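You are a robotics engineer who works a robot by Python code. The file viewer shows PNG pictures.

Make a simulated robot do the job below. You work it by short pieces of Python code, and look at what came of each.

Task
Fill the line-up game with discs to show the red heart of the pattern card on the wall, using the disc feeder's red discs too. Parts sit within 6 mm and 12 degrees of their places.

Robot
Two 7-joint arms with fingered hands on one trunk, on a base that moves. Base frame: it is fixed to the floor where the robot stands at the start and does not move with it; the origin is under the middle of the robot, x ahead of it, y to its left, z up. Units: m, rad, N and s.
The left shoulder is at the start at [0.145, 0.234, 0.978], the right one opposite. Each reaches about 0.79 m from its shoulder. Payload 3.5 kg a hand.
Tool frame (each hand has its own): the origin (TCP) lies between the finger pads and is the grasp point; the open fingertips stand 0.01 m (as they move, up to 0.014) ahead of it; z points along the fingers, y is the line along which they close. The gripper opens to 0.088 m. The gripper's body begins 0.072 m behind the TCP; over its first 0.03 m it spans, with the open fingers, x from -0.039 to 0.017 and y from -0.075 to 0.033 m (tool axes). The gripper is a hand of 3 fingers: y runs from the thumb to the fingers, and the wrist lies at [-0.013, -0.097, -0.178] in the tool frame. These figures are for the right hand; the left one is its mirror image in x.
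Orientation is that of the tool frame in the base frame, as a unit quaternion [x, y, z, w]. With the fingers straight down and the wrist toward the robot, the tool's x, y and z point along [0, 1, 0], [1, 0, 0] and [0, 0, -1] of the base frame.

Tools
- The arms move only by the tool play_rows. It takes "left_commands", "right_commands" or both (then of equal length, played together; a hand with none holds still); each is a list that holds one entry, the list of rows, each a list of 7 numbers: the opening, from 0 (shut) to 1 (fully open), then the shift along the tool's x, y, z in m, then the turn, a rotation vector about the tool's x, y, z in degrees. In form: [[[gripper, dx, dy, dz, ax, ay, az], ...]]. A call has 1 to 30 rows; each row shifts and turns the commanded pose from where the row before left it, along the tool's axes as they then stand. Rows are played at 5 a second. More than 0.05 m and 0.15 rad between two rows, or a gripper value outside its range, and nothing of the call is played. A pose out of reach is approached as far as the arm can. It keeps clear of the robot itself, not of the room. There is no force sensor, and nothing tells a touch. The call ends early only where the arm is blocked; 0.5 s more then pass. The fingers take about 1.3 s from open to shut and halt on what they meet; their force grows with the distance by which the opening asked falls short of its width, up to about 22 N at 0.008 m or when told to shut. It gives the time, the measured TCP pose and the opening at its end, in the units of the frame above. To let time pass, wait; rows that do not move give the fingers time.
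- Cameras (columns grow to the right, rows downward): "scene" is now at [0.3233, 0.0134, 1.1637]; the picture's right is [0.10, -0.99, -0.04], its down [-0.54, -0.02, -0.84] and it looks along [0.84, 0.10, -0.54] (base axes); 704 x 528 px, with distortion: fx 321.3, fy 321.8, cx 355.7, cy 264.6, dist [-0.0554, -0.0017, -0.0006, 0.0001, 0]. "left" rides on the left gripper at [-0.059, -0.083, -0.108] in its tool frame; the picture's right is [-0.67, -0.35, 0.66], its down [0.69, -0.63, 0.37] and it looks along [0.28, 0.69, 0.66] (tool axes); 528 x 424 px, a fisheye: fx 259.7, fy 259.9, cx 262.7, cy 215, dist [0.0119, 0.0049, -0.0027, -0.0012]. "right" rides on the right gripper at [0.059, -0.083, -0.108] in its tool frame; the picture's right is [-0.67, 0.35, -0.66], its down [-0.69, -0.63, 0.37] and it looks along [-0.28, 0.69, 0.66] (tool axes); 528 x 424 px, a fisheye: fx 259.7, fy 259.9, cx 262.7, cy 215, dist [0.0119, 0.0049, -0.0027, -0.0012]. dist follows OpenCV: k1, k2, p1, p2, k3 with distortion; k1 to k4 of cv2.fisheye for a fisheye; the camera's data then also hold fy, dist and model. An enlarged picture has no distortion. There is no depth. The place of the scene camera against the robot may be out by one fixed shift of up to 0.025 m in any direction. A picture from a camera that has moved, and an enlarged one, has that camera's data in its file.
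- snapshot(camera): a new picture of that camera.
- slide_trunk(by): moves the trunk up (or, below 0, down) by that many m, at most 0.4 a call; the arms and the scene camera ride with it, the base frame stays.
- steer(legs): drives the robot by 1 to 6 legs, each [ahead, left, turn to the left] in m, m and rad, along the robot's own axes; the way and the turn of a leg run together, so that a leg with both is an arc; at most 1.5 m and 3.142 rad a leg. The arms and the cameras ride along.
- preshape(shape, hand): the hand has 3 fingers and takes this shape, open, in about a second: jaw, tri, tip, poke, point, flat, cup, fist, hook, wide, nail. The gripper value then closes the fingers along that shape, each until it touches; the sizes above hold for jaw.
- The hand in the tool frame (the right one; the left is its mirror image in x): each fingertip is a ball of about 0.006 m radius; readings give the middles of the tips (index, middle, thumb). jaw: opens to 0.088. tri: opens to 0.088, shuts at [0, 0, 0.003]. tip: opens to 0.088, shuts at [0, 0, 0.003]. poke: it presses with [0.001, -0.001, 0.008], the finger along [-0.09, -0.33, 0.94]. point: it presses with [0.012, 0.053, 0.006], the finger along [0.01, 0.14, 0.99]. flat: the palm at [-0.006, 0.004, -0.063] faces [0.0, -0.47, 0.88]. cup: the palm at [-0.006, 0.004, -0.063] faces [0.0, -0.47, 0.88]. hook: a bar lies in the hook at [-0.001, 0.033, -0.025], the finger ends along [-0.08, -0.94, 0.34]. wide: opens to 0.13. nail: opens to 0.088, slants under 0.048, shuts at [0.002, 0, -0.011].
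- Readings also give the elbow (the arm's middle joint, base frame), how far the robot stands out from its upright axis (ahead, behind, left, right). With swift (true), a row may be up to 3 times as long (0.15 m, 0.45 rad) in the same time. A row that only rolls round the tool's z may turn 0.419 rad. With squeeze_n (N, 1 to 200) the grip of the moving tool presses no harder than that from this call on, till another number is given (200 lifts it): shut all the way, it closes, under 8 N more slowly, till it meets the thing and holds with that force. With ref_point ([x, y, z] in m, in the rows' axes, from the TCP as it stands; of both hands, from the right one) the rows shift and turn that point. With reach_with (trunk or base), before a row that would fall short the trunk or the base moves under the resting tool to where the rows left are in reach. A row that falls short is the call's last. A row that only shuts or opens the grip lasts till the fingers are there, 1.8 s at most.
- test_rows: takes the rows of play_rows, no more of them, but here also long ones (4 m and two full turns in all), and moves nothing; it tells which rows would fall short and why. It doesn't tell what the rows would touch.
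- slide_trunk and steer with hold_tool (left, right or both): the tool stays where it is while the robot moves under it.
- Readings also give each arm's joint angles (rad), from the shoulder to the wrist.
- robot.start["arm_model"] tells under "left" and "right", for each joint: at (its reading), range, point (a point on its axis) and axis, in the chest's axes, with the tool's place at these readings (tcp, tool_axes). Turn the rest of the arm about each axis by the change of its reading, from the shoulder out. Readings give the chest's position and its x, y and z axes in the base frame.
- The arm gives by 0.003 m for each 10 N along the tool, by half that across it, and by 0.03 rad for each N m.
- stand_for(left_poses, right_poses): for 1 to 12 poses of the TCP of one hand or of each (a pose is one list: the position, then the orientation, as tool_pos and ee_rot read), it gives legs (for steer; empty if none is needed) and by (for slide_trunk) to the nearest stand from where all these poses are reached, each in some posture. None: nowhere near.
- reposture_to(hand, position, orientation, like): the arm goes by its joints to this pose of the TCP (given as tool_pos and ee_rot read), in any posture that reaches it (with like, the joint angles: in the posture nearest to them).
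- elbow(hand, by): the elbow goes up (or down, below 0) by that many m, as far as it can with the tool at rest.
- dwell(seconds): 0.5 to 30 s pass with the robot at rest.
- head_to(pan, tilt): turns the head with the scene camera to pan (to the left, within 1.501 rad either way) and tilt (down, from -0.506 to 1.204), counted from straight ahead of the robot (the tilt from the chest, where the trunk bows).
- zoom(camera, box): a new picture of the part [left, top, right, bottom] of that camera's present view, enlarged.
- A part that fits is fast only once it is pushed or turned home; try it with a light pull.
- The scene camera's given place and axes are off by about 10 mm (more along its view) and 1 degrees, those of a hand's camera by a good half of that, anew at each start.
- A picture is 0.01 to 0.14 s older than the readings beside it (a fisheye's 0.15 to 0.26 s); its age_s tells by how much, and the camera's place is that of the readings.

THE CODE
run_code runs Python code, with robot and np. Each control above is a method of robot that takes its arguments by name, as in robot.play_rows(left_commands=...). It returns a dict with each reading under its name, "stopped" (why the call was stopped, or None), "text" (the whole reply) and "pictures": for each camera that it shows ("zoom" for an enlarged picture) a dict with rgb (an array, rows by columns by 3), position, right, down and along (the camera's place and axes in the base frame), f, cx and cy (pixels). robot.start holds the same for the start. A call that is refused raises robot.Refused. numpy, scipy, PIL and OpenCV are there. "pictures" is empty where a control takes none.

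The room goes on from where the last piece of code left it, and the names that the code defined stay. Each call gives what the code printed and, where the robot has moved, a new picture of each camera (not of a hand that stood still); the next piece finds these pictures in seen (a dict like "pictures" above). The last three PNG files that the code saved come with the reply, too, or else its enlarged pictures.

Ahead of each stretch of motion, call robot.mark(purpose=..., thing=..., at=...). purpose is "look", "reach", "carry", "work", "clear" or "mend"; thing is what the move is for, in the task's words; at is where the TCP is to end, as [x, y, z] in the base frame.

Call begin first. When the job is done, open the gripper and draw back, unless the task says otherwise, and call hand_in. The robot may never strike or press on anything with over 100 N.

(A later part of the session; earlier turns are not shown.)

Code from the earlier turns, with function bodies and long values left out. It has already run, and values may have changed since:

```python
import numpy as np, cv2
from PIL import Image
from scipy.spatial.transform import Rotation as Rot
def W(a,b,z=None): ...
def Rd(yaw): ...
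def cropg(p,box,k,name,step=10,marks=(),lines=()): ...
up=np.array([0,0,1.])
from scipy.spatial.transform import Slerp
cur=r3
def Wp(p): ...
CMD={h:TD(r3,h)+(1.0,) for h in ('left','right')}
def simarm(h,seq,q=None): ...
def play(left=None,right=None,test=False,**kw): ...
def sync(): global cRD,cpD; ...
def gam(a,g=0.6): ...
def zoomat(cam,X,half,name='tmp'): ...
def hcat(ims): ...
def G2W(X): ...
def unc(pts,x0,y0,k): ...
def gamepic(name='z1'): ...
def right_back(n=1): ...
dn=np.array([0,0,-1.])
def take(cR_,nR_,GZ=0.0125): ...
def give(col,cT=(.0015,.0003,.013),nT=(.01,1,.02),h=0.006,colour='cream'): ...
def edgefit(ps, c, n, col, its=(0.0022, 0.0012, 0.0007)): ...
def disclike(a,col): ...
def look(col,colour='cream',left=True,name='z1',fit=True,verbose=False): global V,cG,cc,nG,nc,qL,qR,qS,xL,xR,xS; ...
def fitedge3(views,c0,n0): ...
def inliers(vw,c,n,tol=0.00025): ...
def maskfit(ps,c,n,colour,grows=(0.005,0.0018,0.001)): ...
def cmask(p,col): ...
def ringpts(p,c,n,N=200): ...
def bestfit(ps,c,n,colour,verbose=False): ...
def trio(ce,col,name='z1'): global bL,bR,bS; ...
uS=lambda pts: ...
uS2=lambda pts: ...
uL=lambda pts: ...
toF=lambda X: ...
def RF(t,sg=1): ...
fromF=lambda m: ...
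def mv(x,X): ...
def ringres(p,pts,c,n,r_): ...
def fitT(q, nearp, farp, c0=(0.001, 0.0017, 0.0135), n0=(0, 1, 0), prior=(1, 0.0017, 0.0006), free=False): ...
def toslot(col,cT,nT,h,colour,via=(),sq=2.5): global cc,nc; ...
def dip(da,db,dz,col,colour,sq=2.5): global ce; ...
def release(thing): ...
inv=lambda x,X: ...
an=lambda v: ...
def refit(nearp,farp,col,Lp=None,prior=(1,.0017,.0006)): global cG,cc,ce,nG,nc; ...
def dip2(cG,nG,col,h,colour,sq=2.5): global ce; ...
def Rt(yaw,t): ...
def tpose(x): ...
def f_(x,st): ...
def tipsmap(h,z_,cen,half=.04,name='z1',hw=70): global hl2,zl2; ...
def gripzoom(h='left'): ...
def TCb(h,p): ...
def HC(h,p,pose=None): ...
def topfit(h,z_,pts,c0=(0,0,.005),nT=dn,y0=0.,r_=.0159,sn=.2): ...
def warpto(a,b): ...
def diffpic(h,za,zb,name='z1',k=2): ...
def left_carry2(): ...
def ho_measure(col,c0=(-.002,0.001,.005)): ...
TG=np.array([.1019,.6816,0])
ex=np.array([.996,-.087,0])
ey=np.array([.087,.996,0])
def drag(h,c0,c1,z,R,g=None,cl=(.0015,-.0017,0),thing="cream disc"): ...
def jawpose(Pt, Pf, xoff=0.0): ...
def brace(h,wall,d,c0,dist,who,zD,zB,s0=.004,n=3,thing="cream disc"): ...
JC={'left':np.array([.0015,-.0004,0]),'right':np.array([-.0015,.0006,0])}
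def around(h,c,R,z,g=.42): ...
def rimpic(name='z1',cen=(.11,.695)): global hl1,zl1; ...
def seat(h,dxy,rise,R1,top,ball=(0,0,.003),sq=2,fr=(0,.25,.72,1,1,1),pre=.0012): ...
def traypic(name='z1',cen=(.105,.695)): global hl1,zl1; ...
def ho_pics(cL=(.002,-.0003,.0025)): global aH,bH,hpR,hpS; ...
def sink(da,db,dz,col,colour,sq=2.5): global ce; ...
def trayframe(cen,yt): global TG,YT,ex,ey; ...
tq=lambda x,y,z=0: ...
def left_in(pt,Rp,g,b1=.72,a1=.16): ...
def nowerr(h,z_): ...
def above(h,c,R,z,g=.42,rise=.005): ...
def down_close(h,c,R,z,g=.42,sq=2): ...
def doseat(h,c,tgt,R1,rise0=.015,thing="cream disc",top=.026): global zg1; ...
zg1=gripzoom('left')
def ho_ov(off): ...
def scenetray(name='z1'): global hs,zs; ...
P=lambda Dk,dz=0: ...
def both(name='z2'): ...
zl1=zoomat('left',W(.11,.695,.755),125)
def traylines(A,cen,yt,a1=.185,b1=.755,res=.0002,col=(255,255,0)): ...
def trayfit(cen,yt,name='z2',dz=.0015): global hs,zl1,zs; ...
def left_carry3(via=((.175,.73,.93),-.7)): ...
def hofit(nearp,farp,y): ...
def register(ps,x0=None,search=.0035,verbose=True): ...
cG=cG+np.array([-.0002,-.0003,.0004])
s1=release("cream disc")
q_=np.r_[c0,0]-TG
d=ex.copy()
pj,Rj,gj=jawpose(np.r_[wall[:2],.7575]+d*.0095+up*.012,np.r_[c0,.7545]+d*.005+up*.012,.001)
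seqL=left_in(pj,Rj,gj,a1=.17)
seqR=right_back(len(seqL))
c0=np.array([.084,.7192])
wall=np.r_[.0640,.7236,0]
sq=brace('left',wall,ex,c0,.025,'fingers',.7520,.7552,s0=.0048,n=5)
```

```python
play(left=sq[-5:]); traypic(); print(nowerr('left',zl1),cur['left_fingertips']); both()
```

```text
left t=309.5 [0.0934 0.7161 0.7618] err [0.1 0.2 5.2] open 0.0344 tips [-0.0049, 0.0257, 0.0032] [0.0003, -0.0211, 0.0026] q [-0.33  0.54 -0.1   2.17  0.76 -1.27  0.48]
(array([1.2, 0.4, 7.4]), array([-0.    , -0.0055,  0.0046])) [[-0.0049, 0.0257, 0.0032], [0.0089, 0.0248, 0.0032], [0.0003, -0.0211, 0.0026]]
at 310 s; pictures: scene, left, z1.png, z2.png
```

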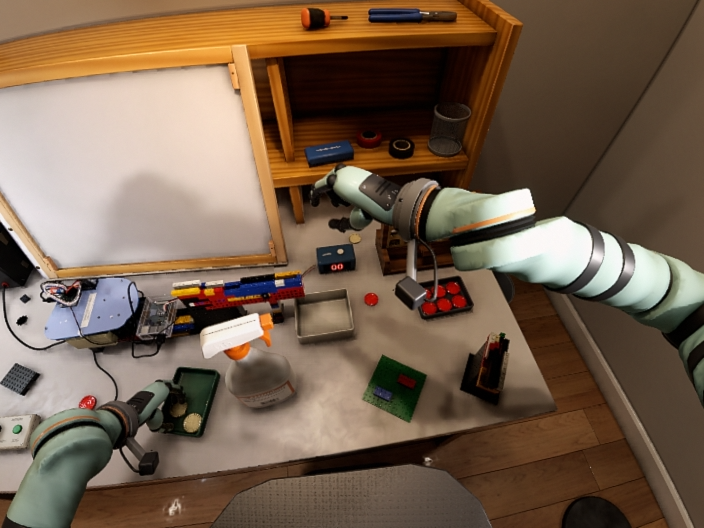

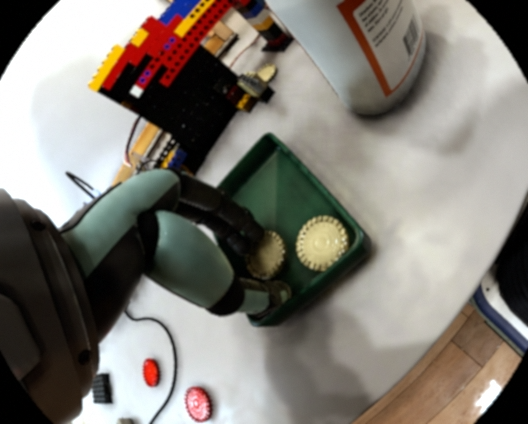

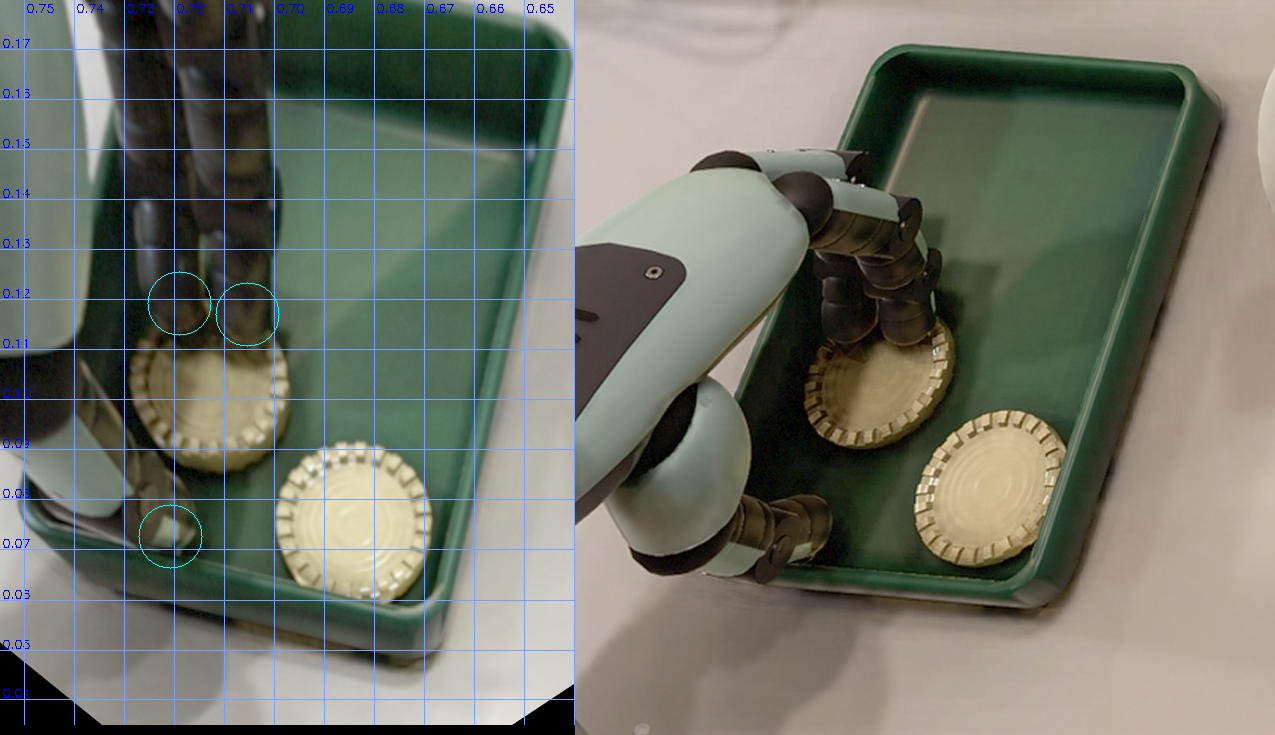

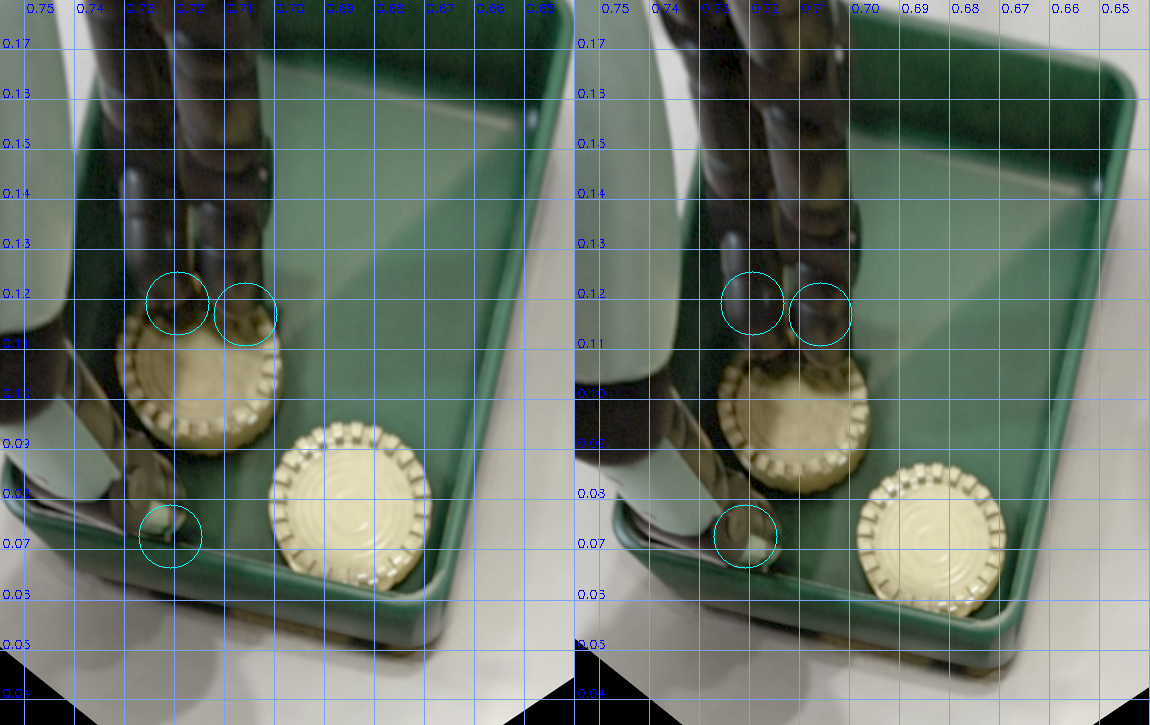

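```python
c=np.array([.1052,.715]); Rg=Rd(-.2)
robot.mark(purpose="reach", thing="cream disc", at=Wp((c[0],c[1],.7519)))
play(left=above('left',c,Rg,.7595,.42,rise=.006)); traypic(); print(nowerr('left',zl1)); both()
```

```text
left t=311.4 [0.1061 0.7139 0.7612] err [0.8 0.5 1.7] open 0.0352 tips [-0.0052, 0.0234, 0.0033] [0.0003, -0.0242, 0.0033] q [-0.34  0.51 -0.1   2.15  0.69 -1.16  0.44]
(array([1. , 0.2, 3.2]), array([ 0.0043,  0.0005, -0.0023]))
at 311 s; pictures: scene, left, z1.png, z2.png
```

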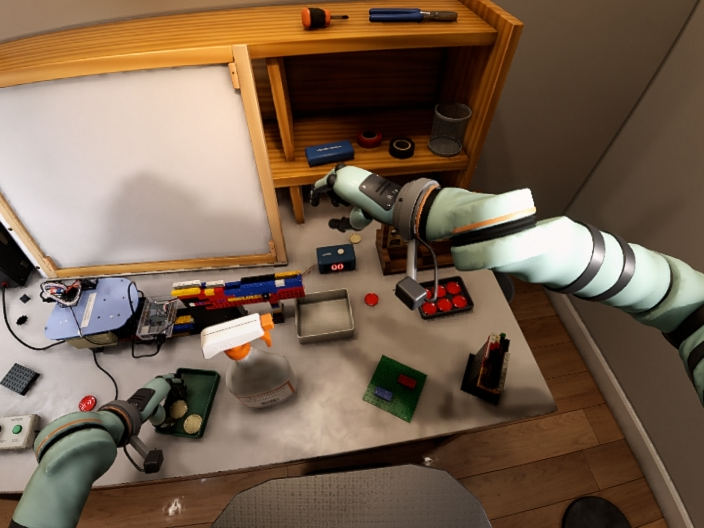

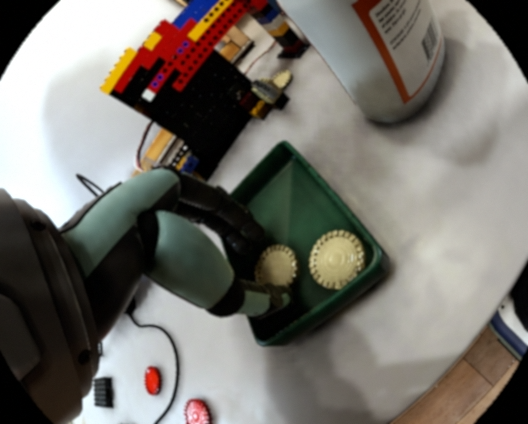

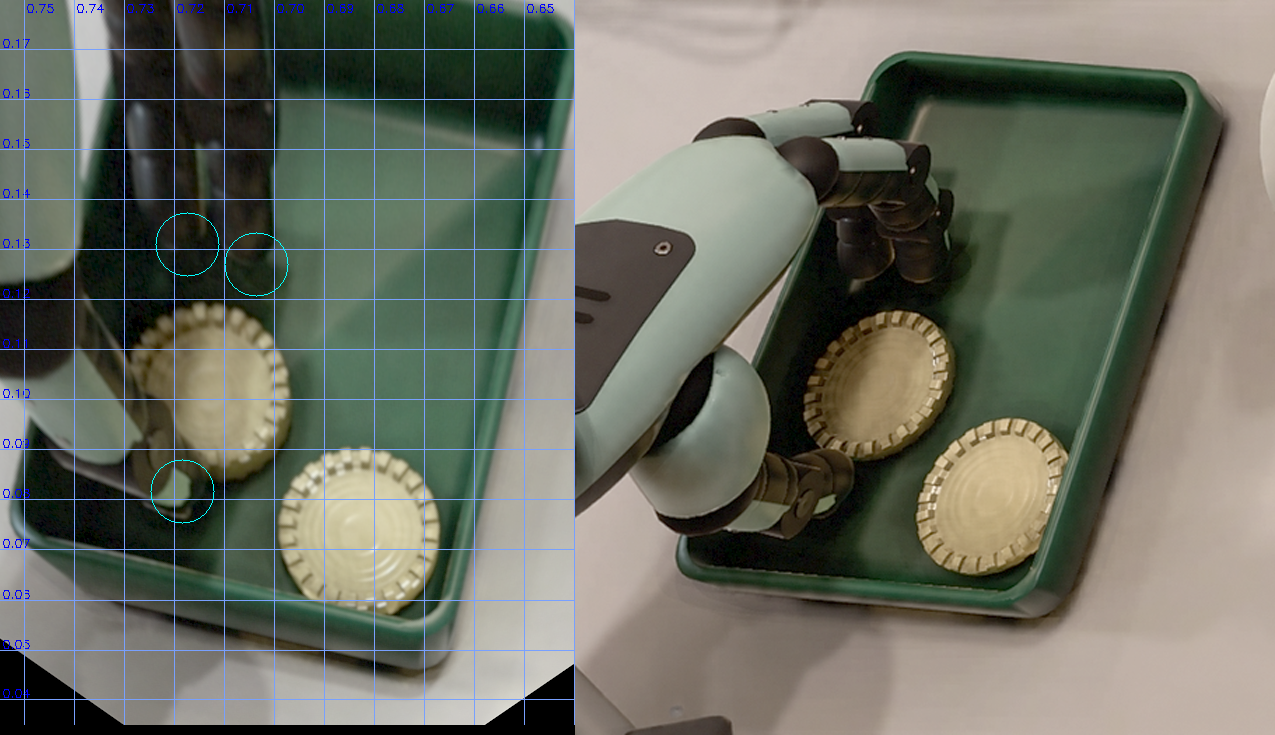

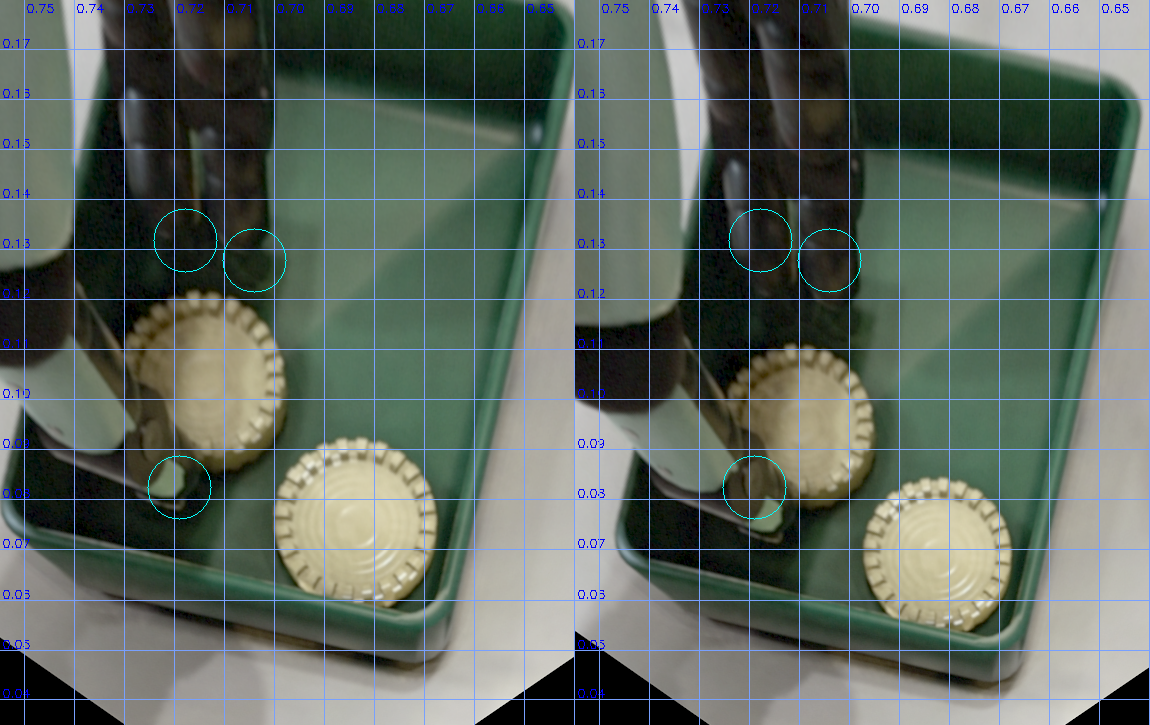

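```python
def down_only(h,c,R,z,g=.42):
    p0,R0,g0=CMD[h]; pg=np.array([c[0],c[1],z])-R@JC[h]; dz=p0[2]-z
    play(**{h:[(pg+up*dz*.9,R,g),(pg+up*dz*.55,R,g),(pg+up*dz*.2,R,g),(pg,R,g)]})
c=np.array([.1046,.7143]); down_only('left',c,Rg,.7518)
zg0=gripzoom(); print(nowerr('left',zg0)); Image.fromarray(cropg(dict(rgb=gam(zg0['rgb'],.55)),(0,0,528,528),2,None)).save('z1.png')
P_=trayfit((.116,.6934),-.23)
```

```text
left t=312.6 [0.1057 0.7146 0.7539] err [1.  1.8 2.1] open 0.0365 tips [-0.0052, 0.0234, 0.0033] [0.0003, -0.0242, 0.0033] q [-0.34  0.51 -0.1   2.13  0.67 -1.13  0.43]
(array([1.6, 1.9, 2.3]), array([ 0.004 , -0.0006, -0.0014]))
[[0.181  0.7195]
 [0.1626 0.6412]
 [0.051  0.6673]
 [0.0694 0.7456]]
at 313 s; pictures: scene, left, z1.png, z2.png
```

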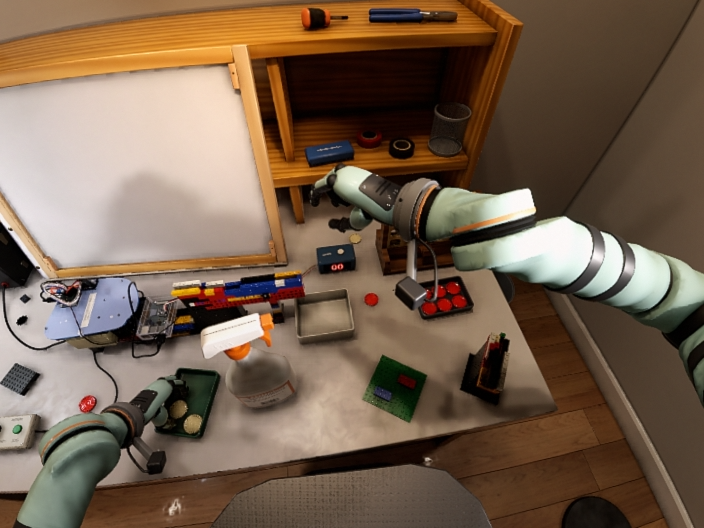

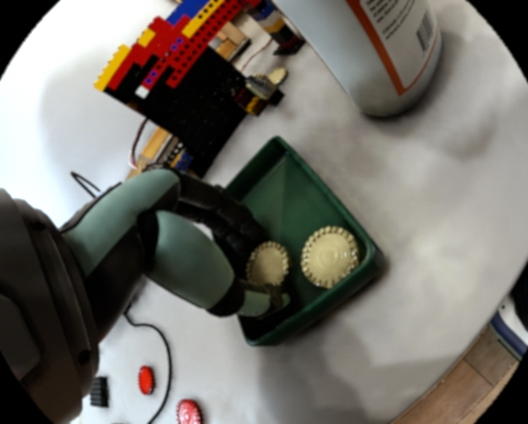

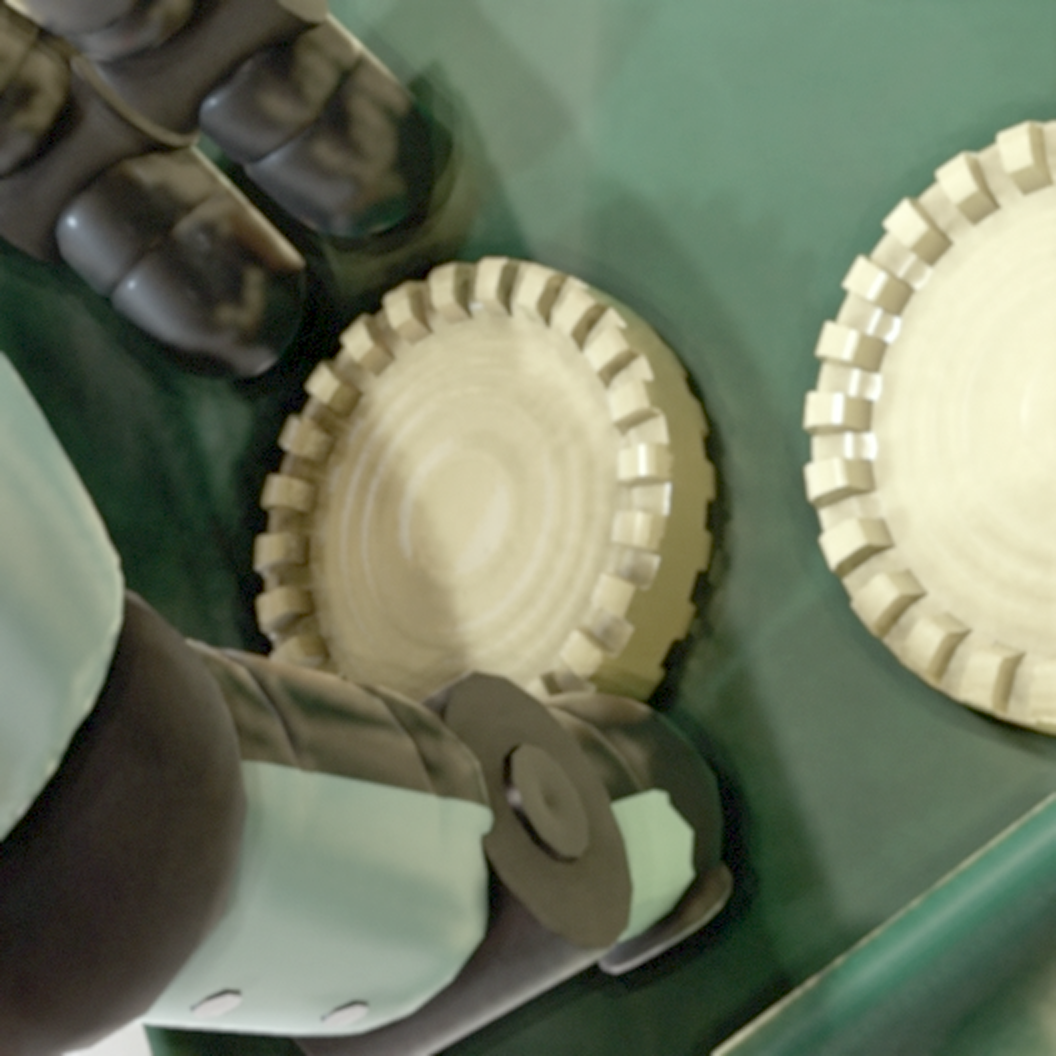

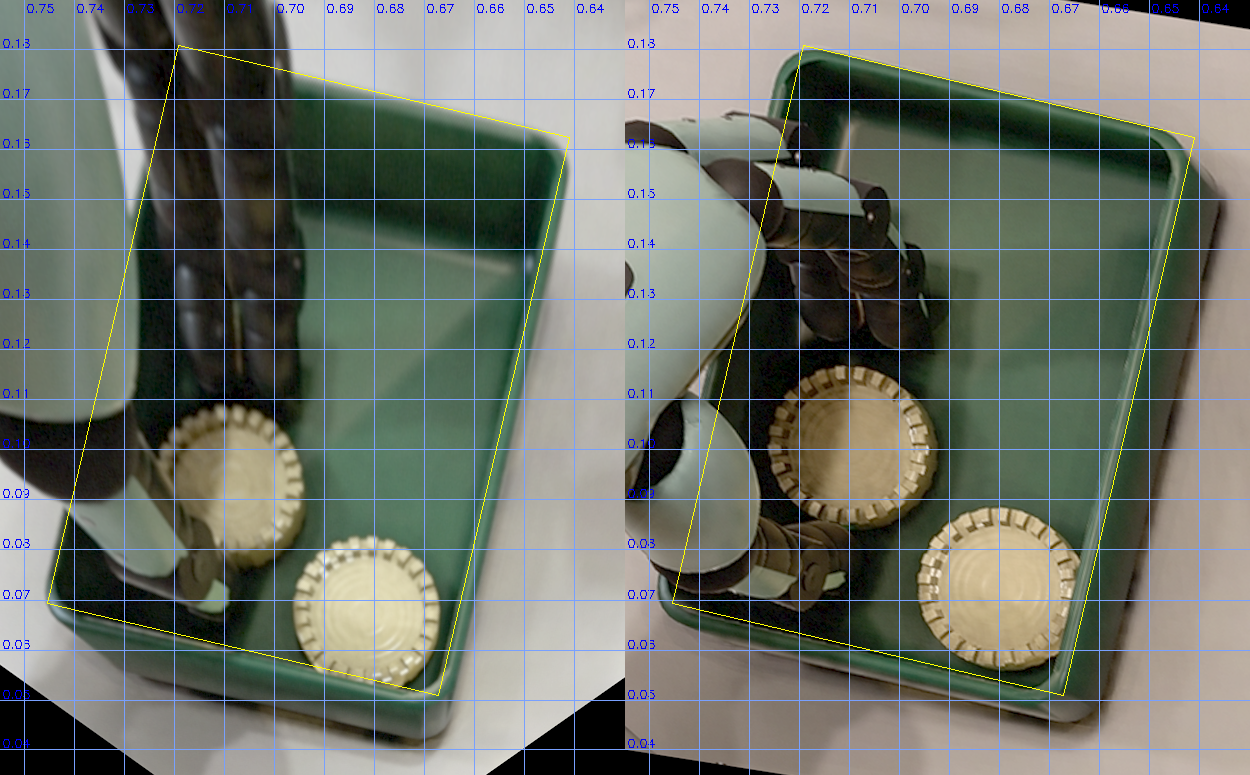

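```python
p0,R0,_=CMD['left']
play(left=[(p0,R0,0)]*2+[(p0+up*.0006,R0,0)],squeeze_n=2); print(cur['left_fingertips'])
zg0=gripzoom(); print(nowerr('left',zg0)); Image.fromarray(cropg(dict(rgb=gam(zg0['rgb'],.55)),(0,0,528,528),2,None)).save('z1.png')
P_=trayfit((.1148,.694),-.23)
```

```text
left t=313.6 [0.1052 0.7144 0.7541] err [0.5 1.7 1.7] open 0.0272 tips [-0.0051, 0.0189, 0.0031] [0.0002, -0.0214, 0.0032] q [-0.34  0.51 -0.1   2.13  0.67 -1.14  0.43]
[[-0.0051, 0.0189, 0.0031], [0.0089, 0.0193, 0.0034], [0.0002, -0.0214, 0.0032]]
(array([1.3, 1.8, 1.9]), array([ 0.0037,  0.0015, -0.0017]))
[[0.1798 0.7201]
 [0.1614 0.6418]
 [0.0498 0.6679]
 [0.0682 0.7462]]
at 314 s; pictures: scene, left, z1.png, z2.png
```

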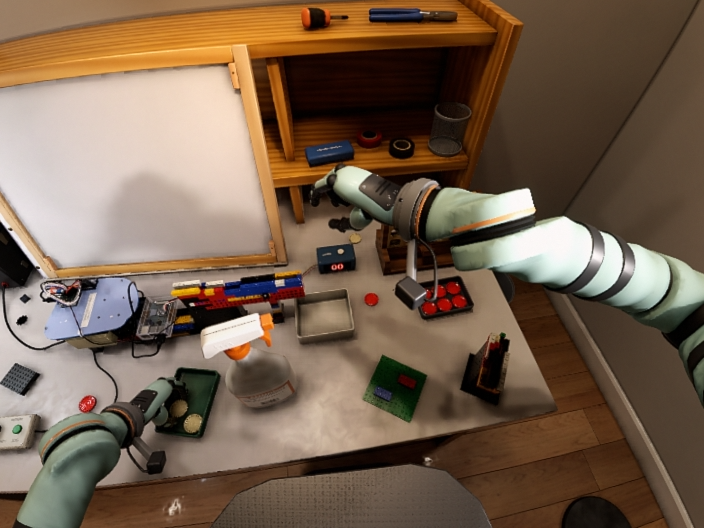

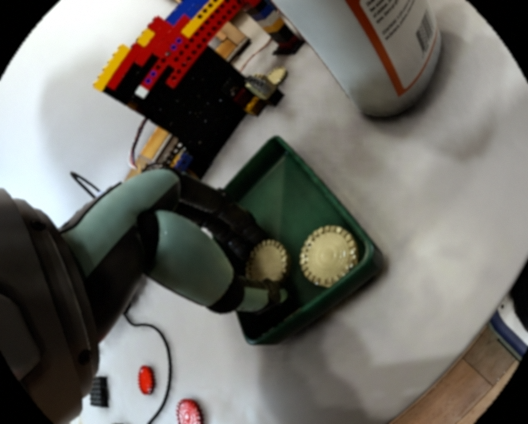

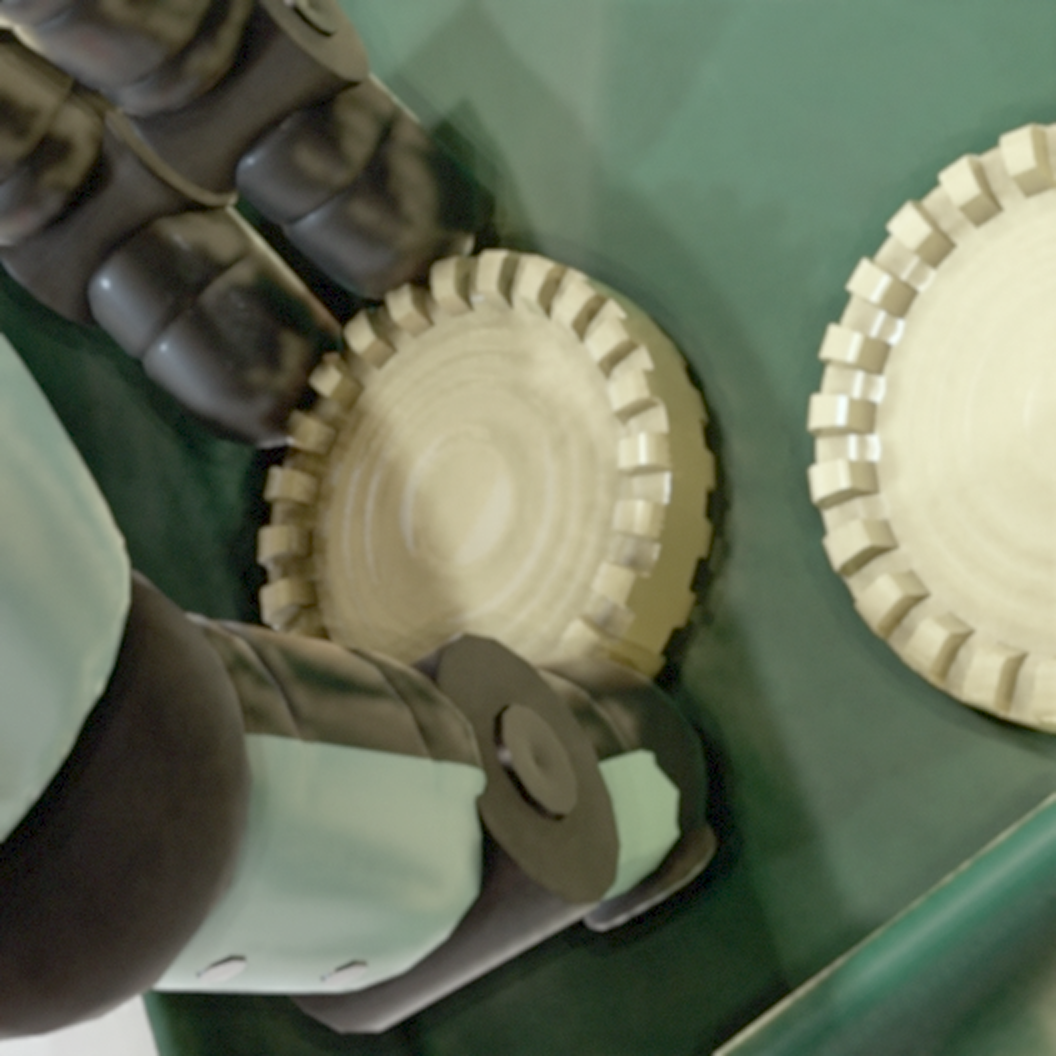

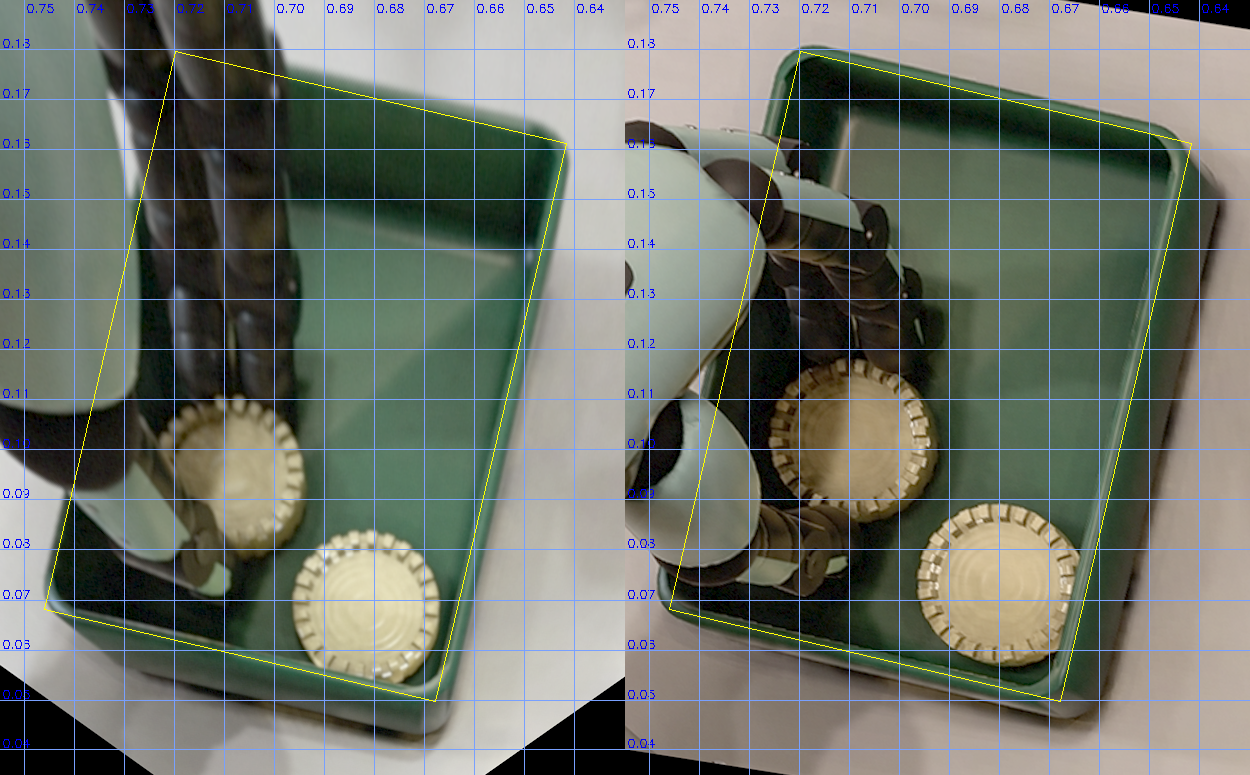

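```python
def seat2(h,c,tgt,R1,zf,ztop,fr=(0,.12,.4,.72,.94,1,1,1),thing="cream disc",sq=2):
    p,R,_=CMD[h]; b=np.array([c[0],c[1],.003]); B0=p+R@b; sl=Slerp([0,1],Rot.from_matrix([R,R1])); d=np.array(tgt)-B0[:2]
    robot.mark(purpose="work", thing=thing+", seated deeper in the fingers on a corner", at=Wp((tgt[0],tgt[1],zf)))
    n=len(fr); top=ztop-p[2]; rise=zf-p[2]; zs_=[.4*top,.85*top]+[top]*(n-5)+[top-.001,rise+.006,rise]; seq=[]
    for f_,z_ in zip(fr,zs_):
        Rk=sl(f_).as_matrix(); seq.append((B0+np.array([d[0]*f_,d[1]*f_,z_])-Rk@b,Rk,0))
    play(**{h:seq},squeeze_n=sq)
    global zg1; print(cur[h+'_fingertips']); zg1=gripzoom(h); print(nowerr(h,zg1)); Image.fromarray(cropg(dict(rgb=gam(zg1['rgb'],.55)),(0,0,528,528),2,None)).save('z1.png')
pts=[(258,545),(260,605),(267,483),(289,425),(314,370),(348,324),(392,292),(438,263),(485,250),(528,253),(567,270),(625,320),(645,380),(660,452),(652,518),(632,585)]
c_,n_=topfit('left',zg0,unc(pts,0,0,2),c0=(0,-.001,.007),nT=dn,y0=-.001,sn=.01)
assert c_[2]<.0085
seat2('left',(.0005,-.001),(.1718,.7117),Rd(-.09),.7656,.778)
```

```text
disc in tool [ 0.23 -0.99  6.46] [-0.003  0.008 -1.   ] r 15.87 rms 0.86
left t=315.6 [0.174  0.7117 0.7663] err [1.3 0.6 0.7] open 0.0265 tips [-0.0051, 0.0189, 0.0031] [0.0002, -0.0214, 0.0032] q [-0.13  0.45 -0.09  2.02  0.66 -1.3   0.58]
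[[-0.0051, 0.0189, 0.0031], [0.0092, 0.0189, 0.0049], [0.0002, -0.0214, 0.0032]]
(array([1.7, 1.3, 1.2]), array([-0.0032,  0.0051, -0.0015]))
at 316 s; pictures: scene, left, z1.png
```

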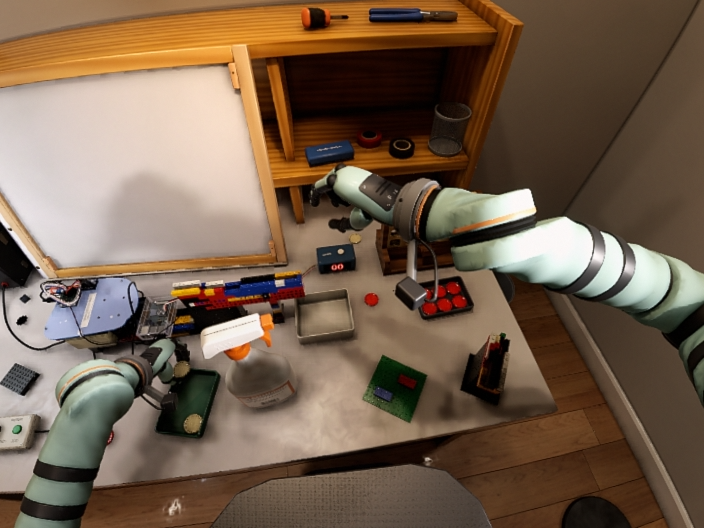

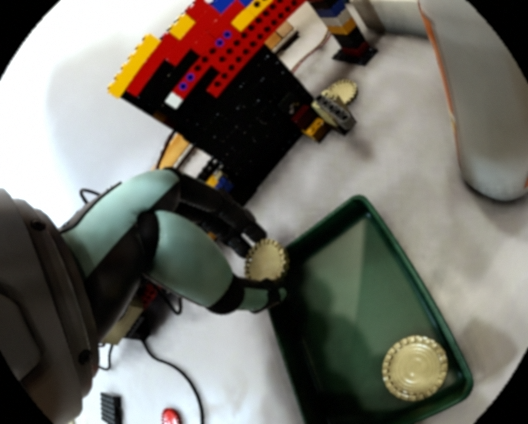

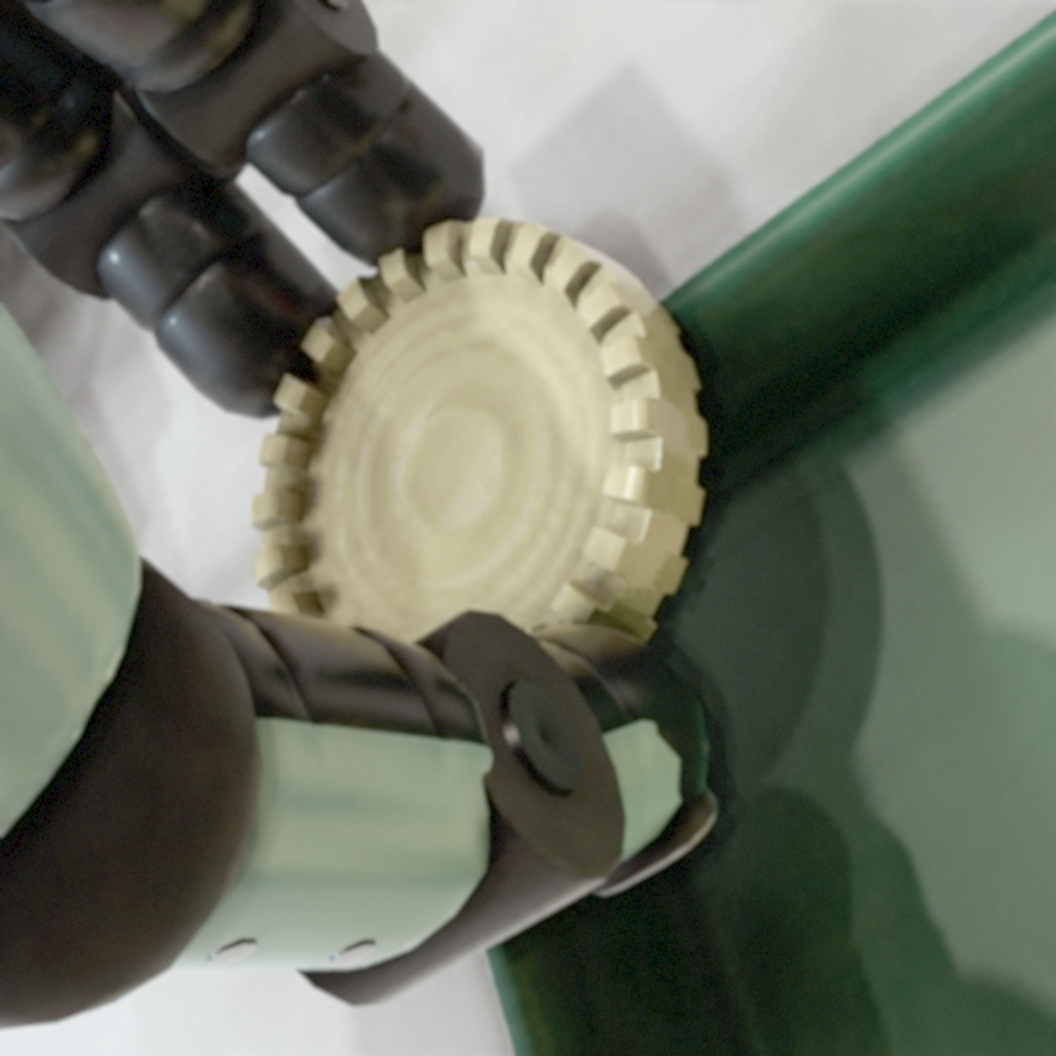

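```python
pts=[(253,510),(255,570),(261,448),(280,388),(307,333),(343,291),(386,257),(432,228),(478,219),(522,224),(562,238),(604,287),(634,345),(645,413),(644,483),(626,548),(596,608)]
c_,n_=topfit('left',zg1,unc(pts,0,0,2),c0=(0,-.001,.004),nT=dn,y0=-.0008,sn=.1)
assert c_[2]<.0055
seq=left_carry3(); play(left=seq,squeeze_n=4)
zg2=gripzoom('left'); diffpic('left',zg1,zg2,'z2',1.2)
ho_pics(c_)
```

```text
disc in tool [ 0.12 -0.75  4.67] [ 0.012 -0.01  -1.   ] r 15.74 rms 0.75
left 22 rows; bottle 0.065 margin 0.30 err 0.0002 |q6| 1.31 dq 0.17 [ 0.86  0.53 -0.39  1.63  2.02 -1.55  0.84] elbow [0.08 0.76 1.03]
left t=320.5 [0.254  0.4306 1.0492] err [ 4.   0.6 -0.8] open 0.023 tips [-0.0053, 0.0178, 0.004] [-0.0017, -0.0185, 0.0032] q [ 0.87  0.53 -0.39  1.61  2.03 -1.56  0.83]
nominal in right frame [ 0.7  3.3 48.1] [ 0.  1. -0.]
at 320 s; pictures: scene, left, z2.png, z1.png
```

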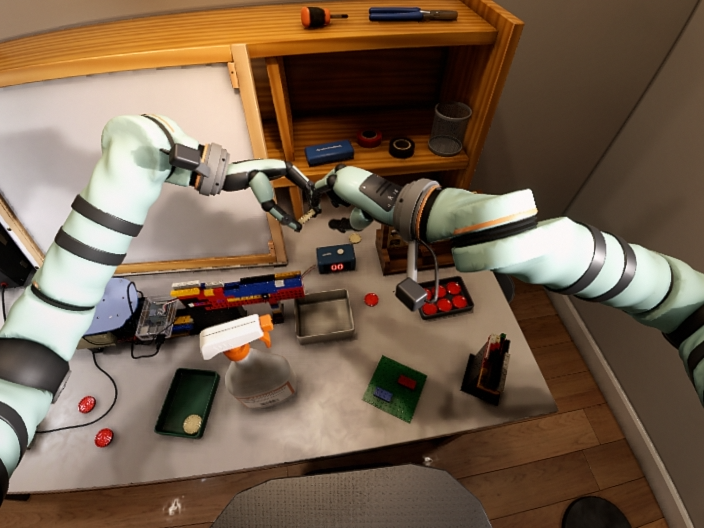

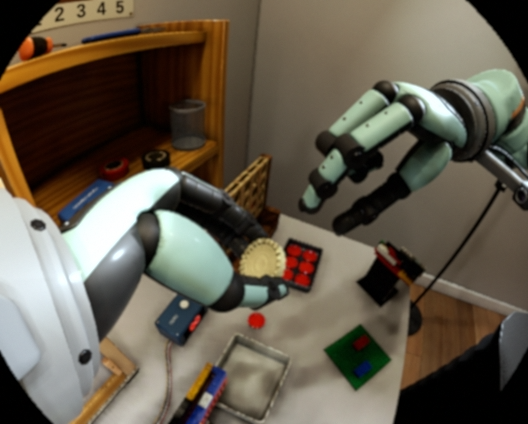

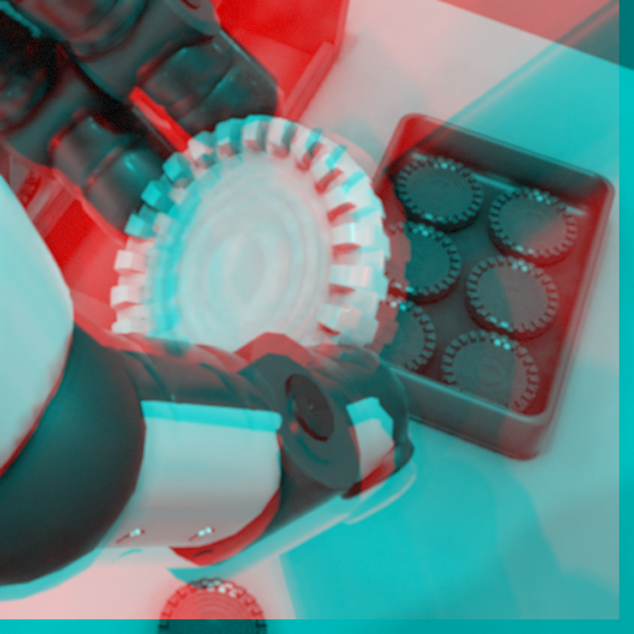

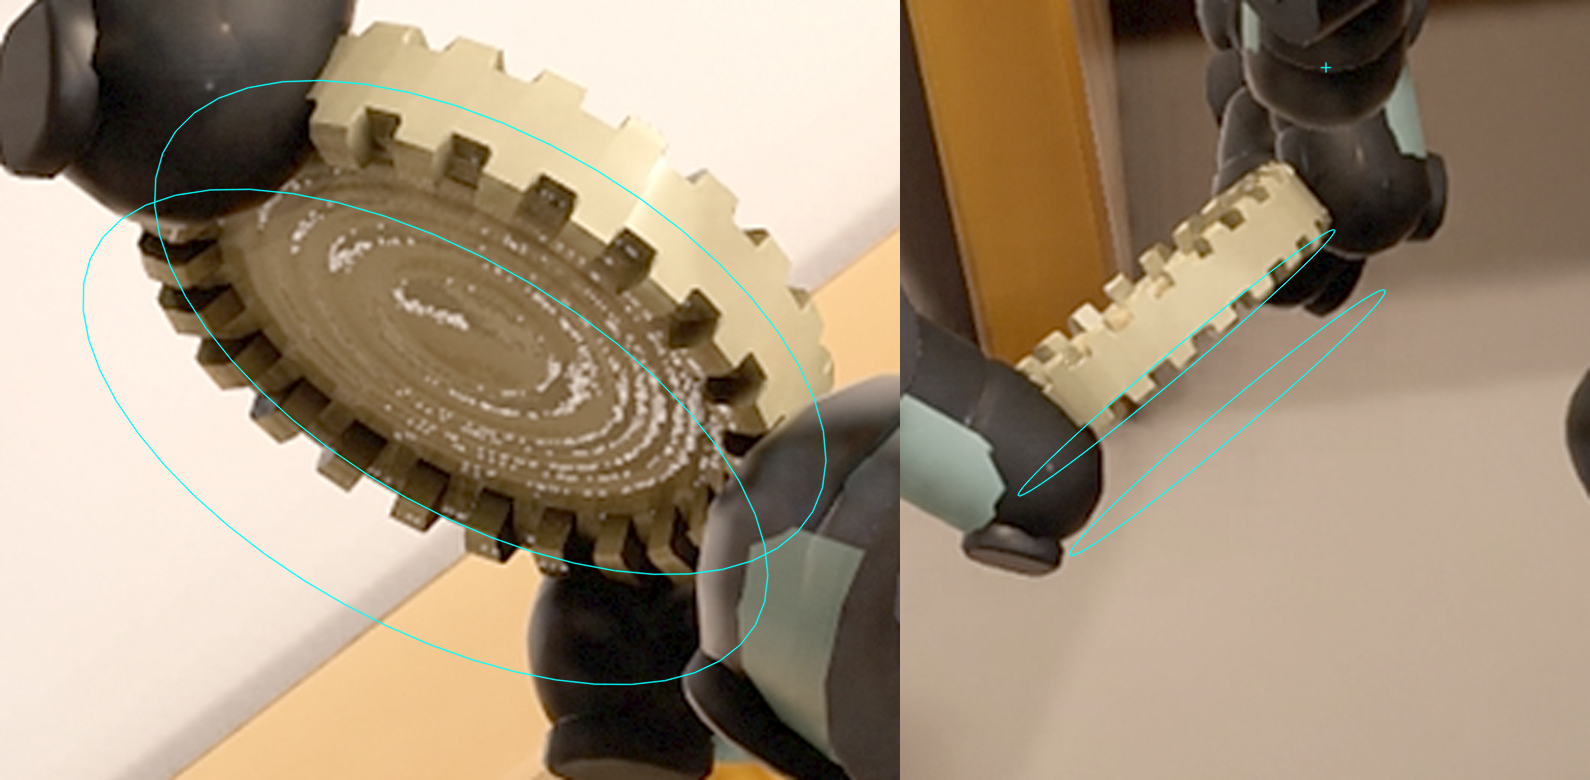

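```python
nearp=[(145,268),(182,328),(218,385),(272,438),(335,485),(405,522),(483,556),(550,574),(615,578),(680,574),(335,130),(420,148),(505,183),(588,233),(660,292),(715,357),(750,418)]
farp=[(398,24),(478,42),(565,78),(645,122),(718,180),(772,245),(812,305),(833,368)]
c_,n_=hofit(nearp,farp,.009)
```

```text
c [-1.68 12.16 57.31] n [ 0.003  1.    -0.008] r 15.89 t 6.24 rms 0.98
c [-0.04  9.42 52.86] n [ 0.005  1.    -0.017] r 15.69 t 6.01 rms 1.06
(array([ 1.3,  0.7, -2.2]), array([-0.0028,  0.0069,  0.0008]))
at 320 s; pictures: none, as the robot has not moved
```

```python
take((-.0006,.0100,.0540),(.005,1,-.005),GZ=.0122)
```

```text
right t=321.7 [0.2496 0.4269 1.0548] err [ 0.8 -1.1 -1.4] open 0.0204 tips [0.0, 0.0175, 0.0038] [0.0007, -0.0177, 0.0029] q [ 0.85  0.74 -0.82  2.17  0.6  -0.86  0.97]
right t=323.1 [0.2497 0.4268 1.0549] err [ 0.9 -1.2 -1.3] open 0.0029 tips [0.0004, 0.0057, 0.0045] [0.0006, -0.0105, 0.002] q [ 0.85  0.74 -0.82  2.17  0.6  -0.86  0.97]
at 323 s; pictures: scene, right, z1.png
```

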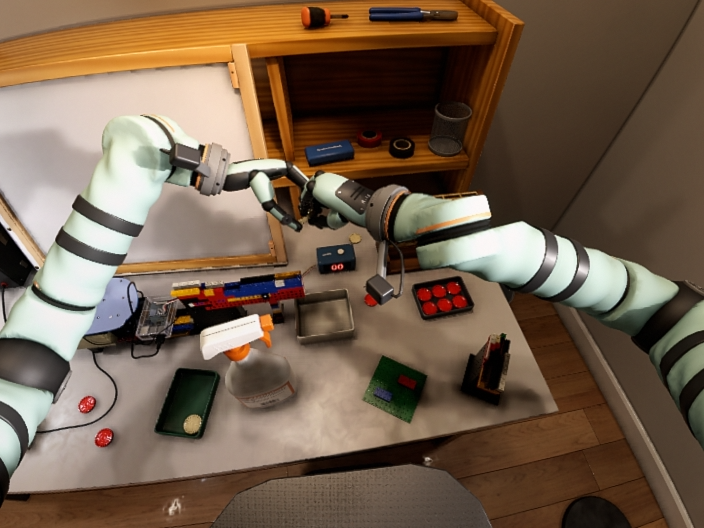

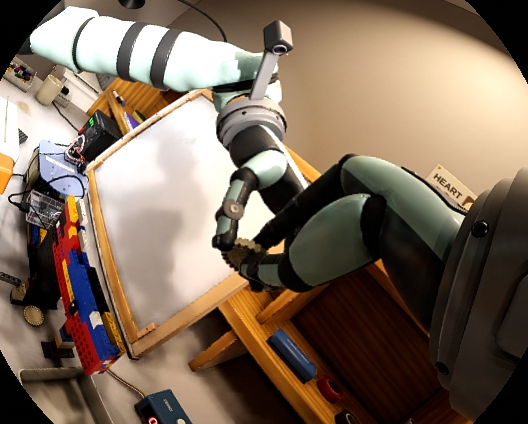

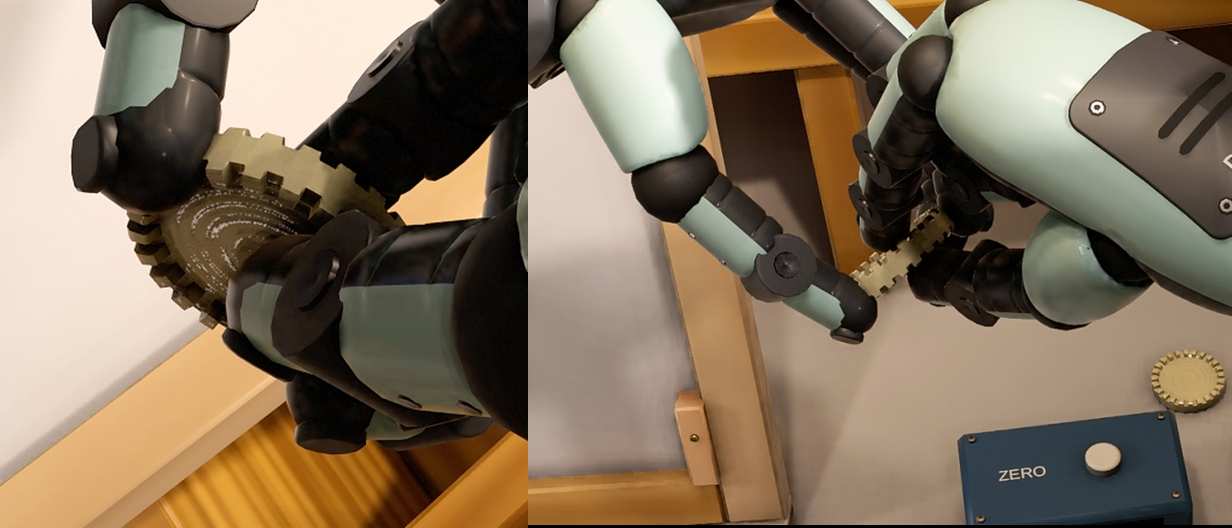

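```python
give(1,cT=(.0,.0015,.0138),nT=(.05,1,.04),h=.005,colour='cream')
look(1,'cream',fit=False); trio(G2W(cG),1,'z2')
```

```text
left t=325.5 [0.2807 0.4607 1.0457] err [ 1.   0.6 -0.7] open 0.0397 tips [-0.0051, 0.0261, 0.0023] [0.0009, -0.0278, 0.0029] q [ 0.89  0.56 -0.35  1.49  2.11 -1.61  0.74]
right 11 rows; bottle 0.098 margin 0.35 err 0.0002 |q6| 0.89 dq 0.12 [ 1.08  0.69 -0.83  1.49  1.09 -1.52  1.34] elbow [0.07 0.06 1.1 ]
right t=328.3 [0.393  0.2495 0.9529] err [ 0.2 -0.5 -3. ] open 0.0034 tips [0.0012, 0.005, 0.0037] [0.0006, -0.0105, 0.002] q [ 1.09  0.69 -0.84  1.48  1.09 -1.51  1.34]
disc mm [-0.23 -0.96 19.61] n [-0.003  1.    -0.004] foot w -1.03 h 3.61 med 0.00
at 328 s; pictures: scene, right, left, z1.png, z2.png
```

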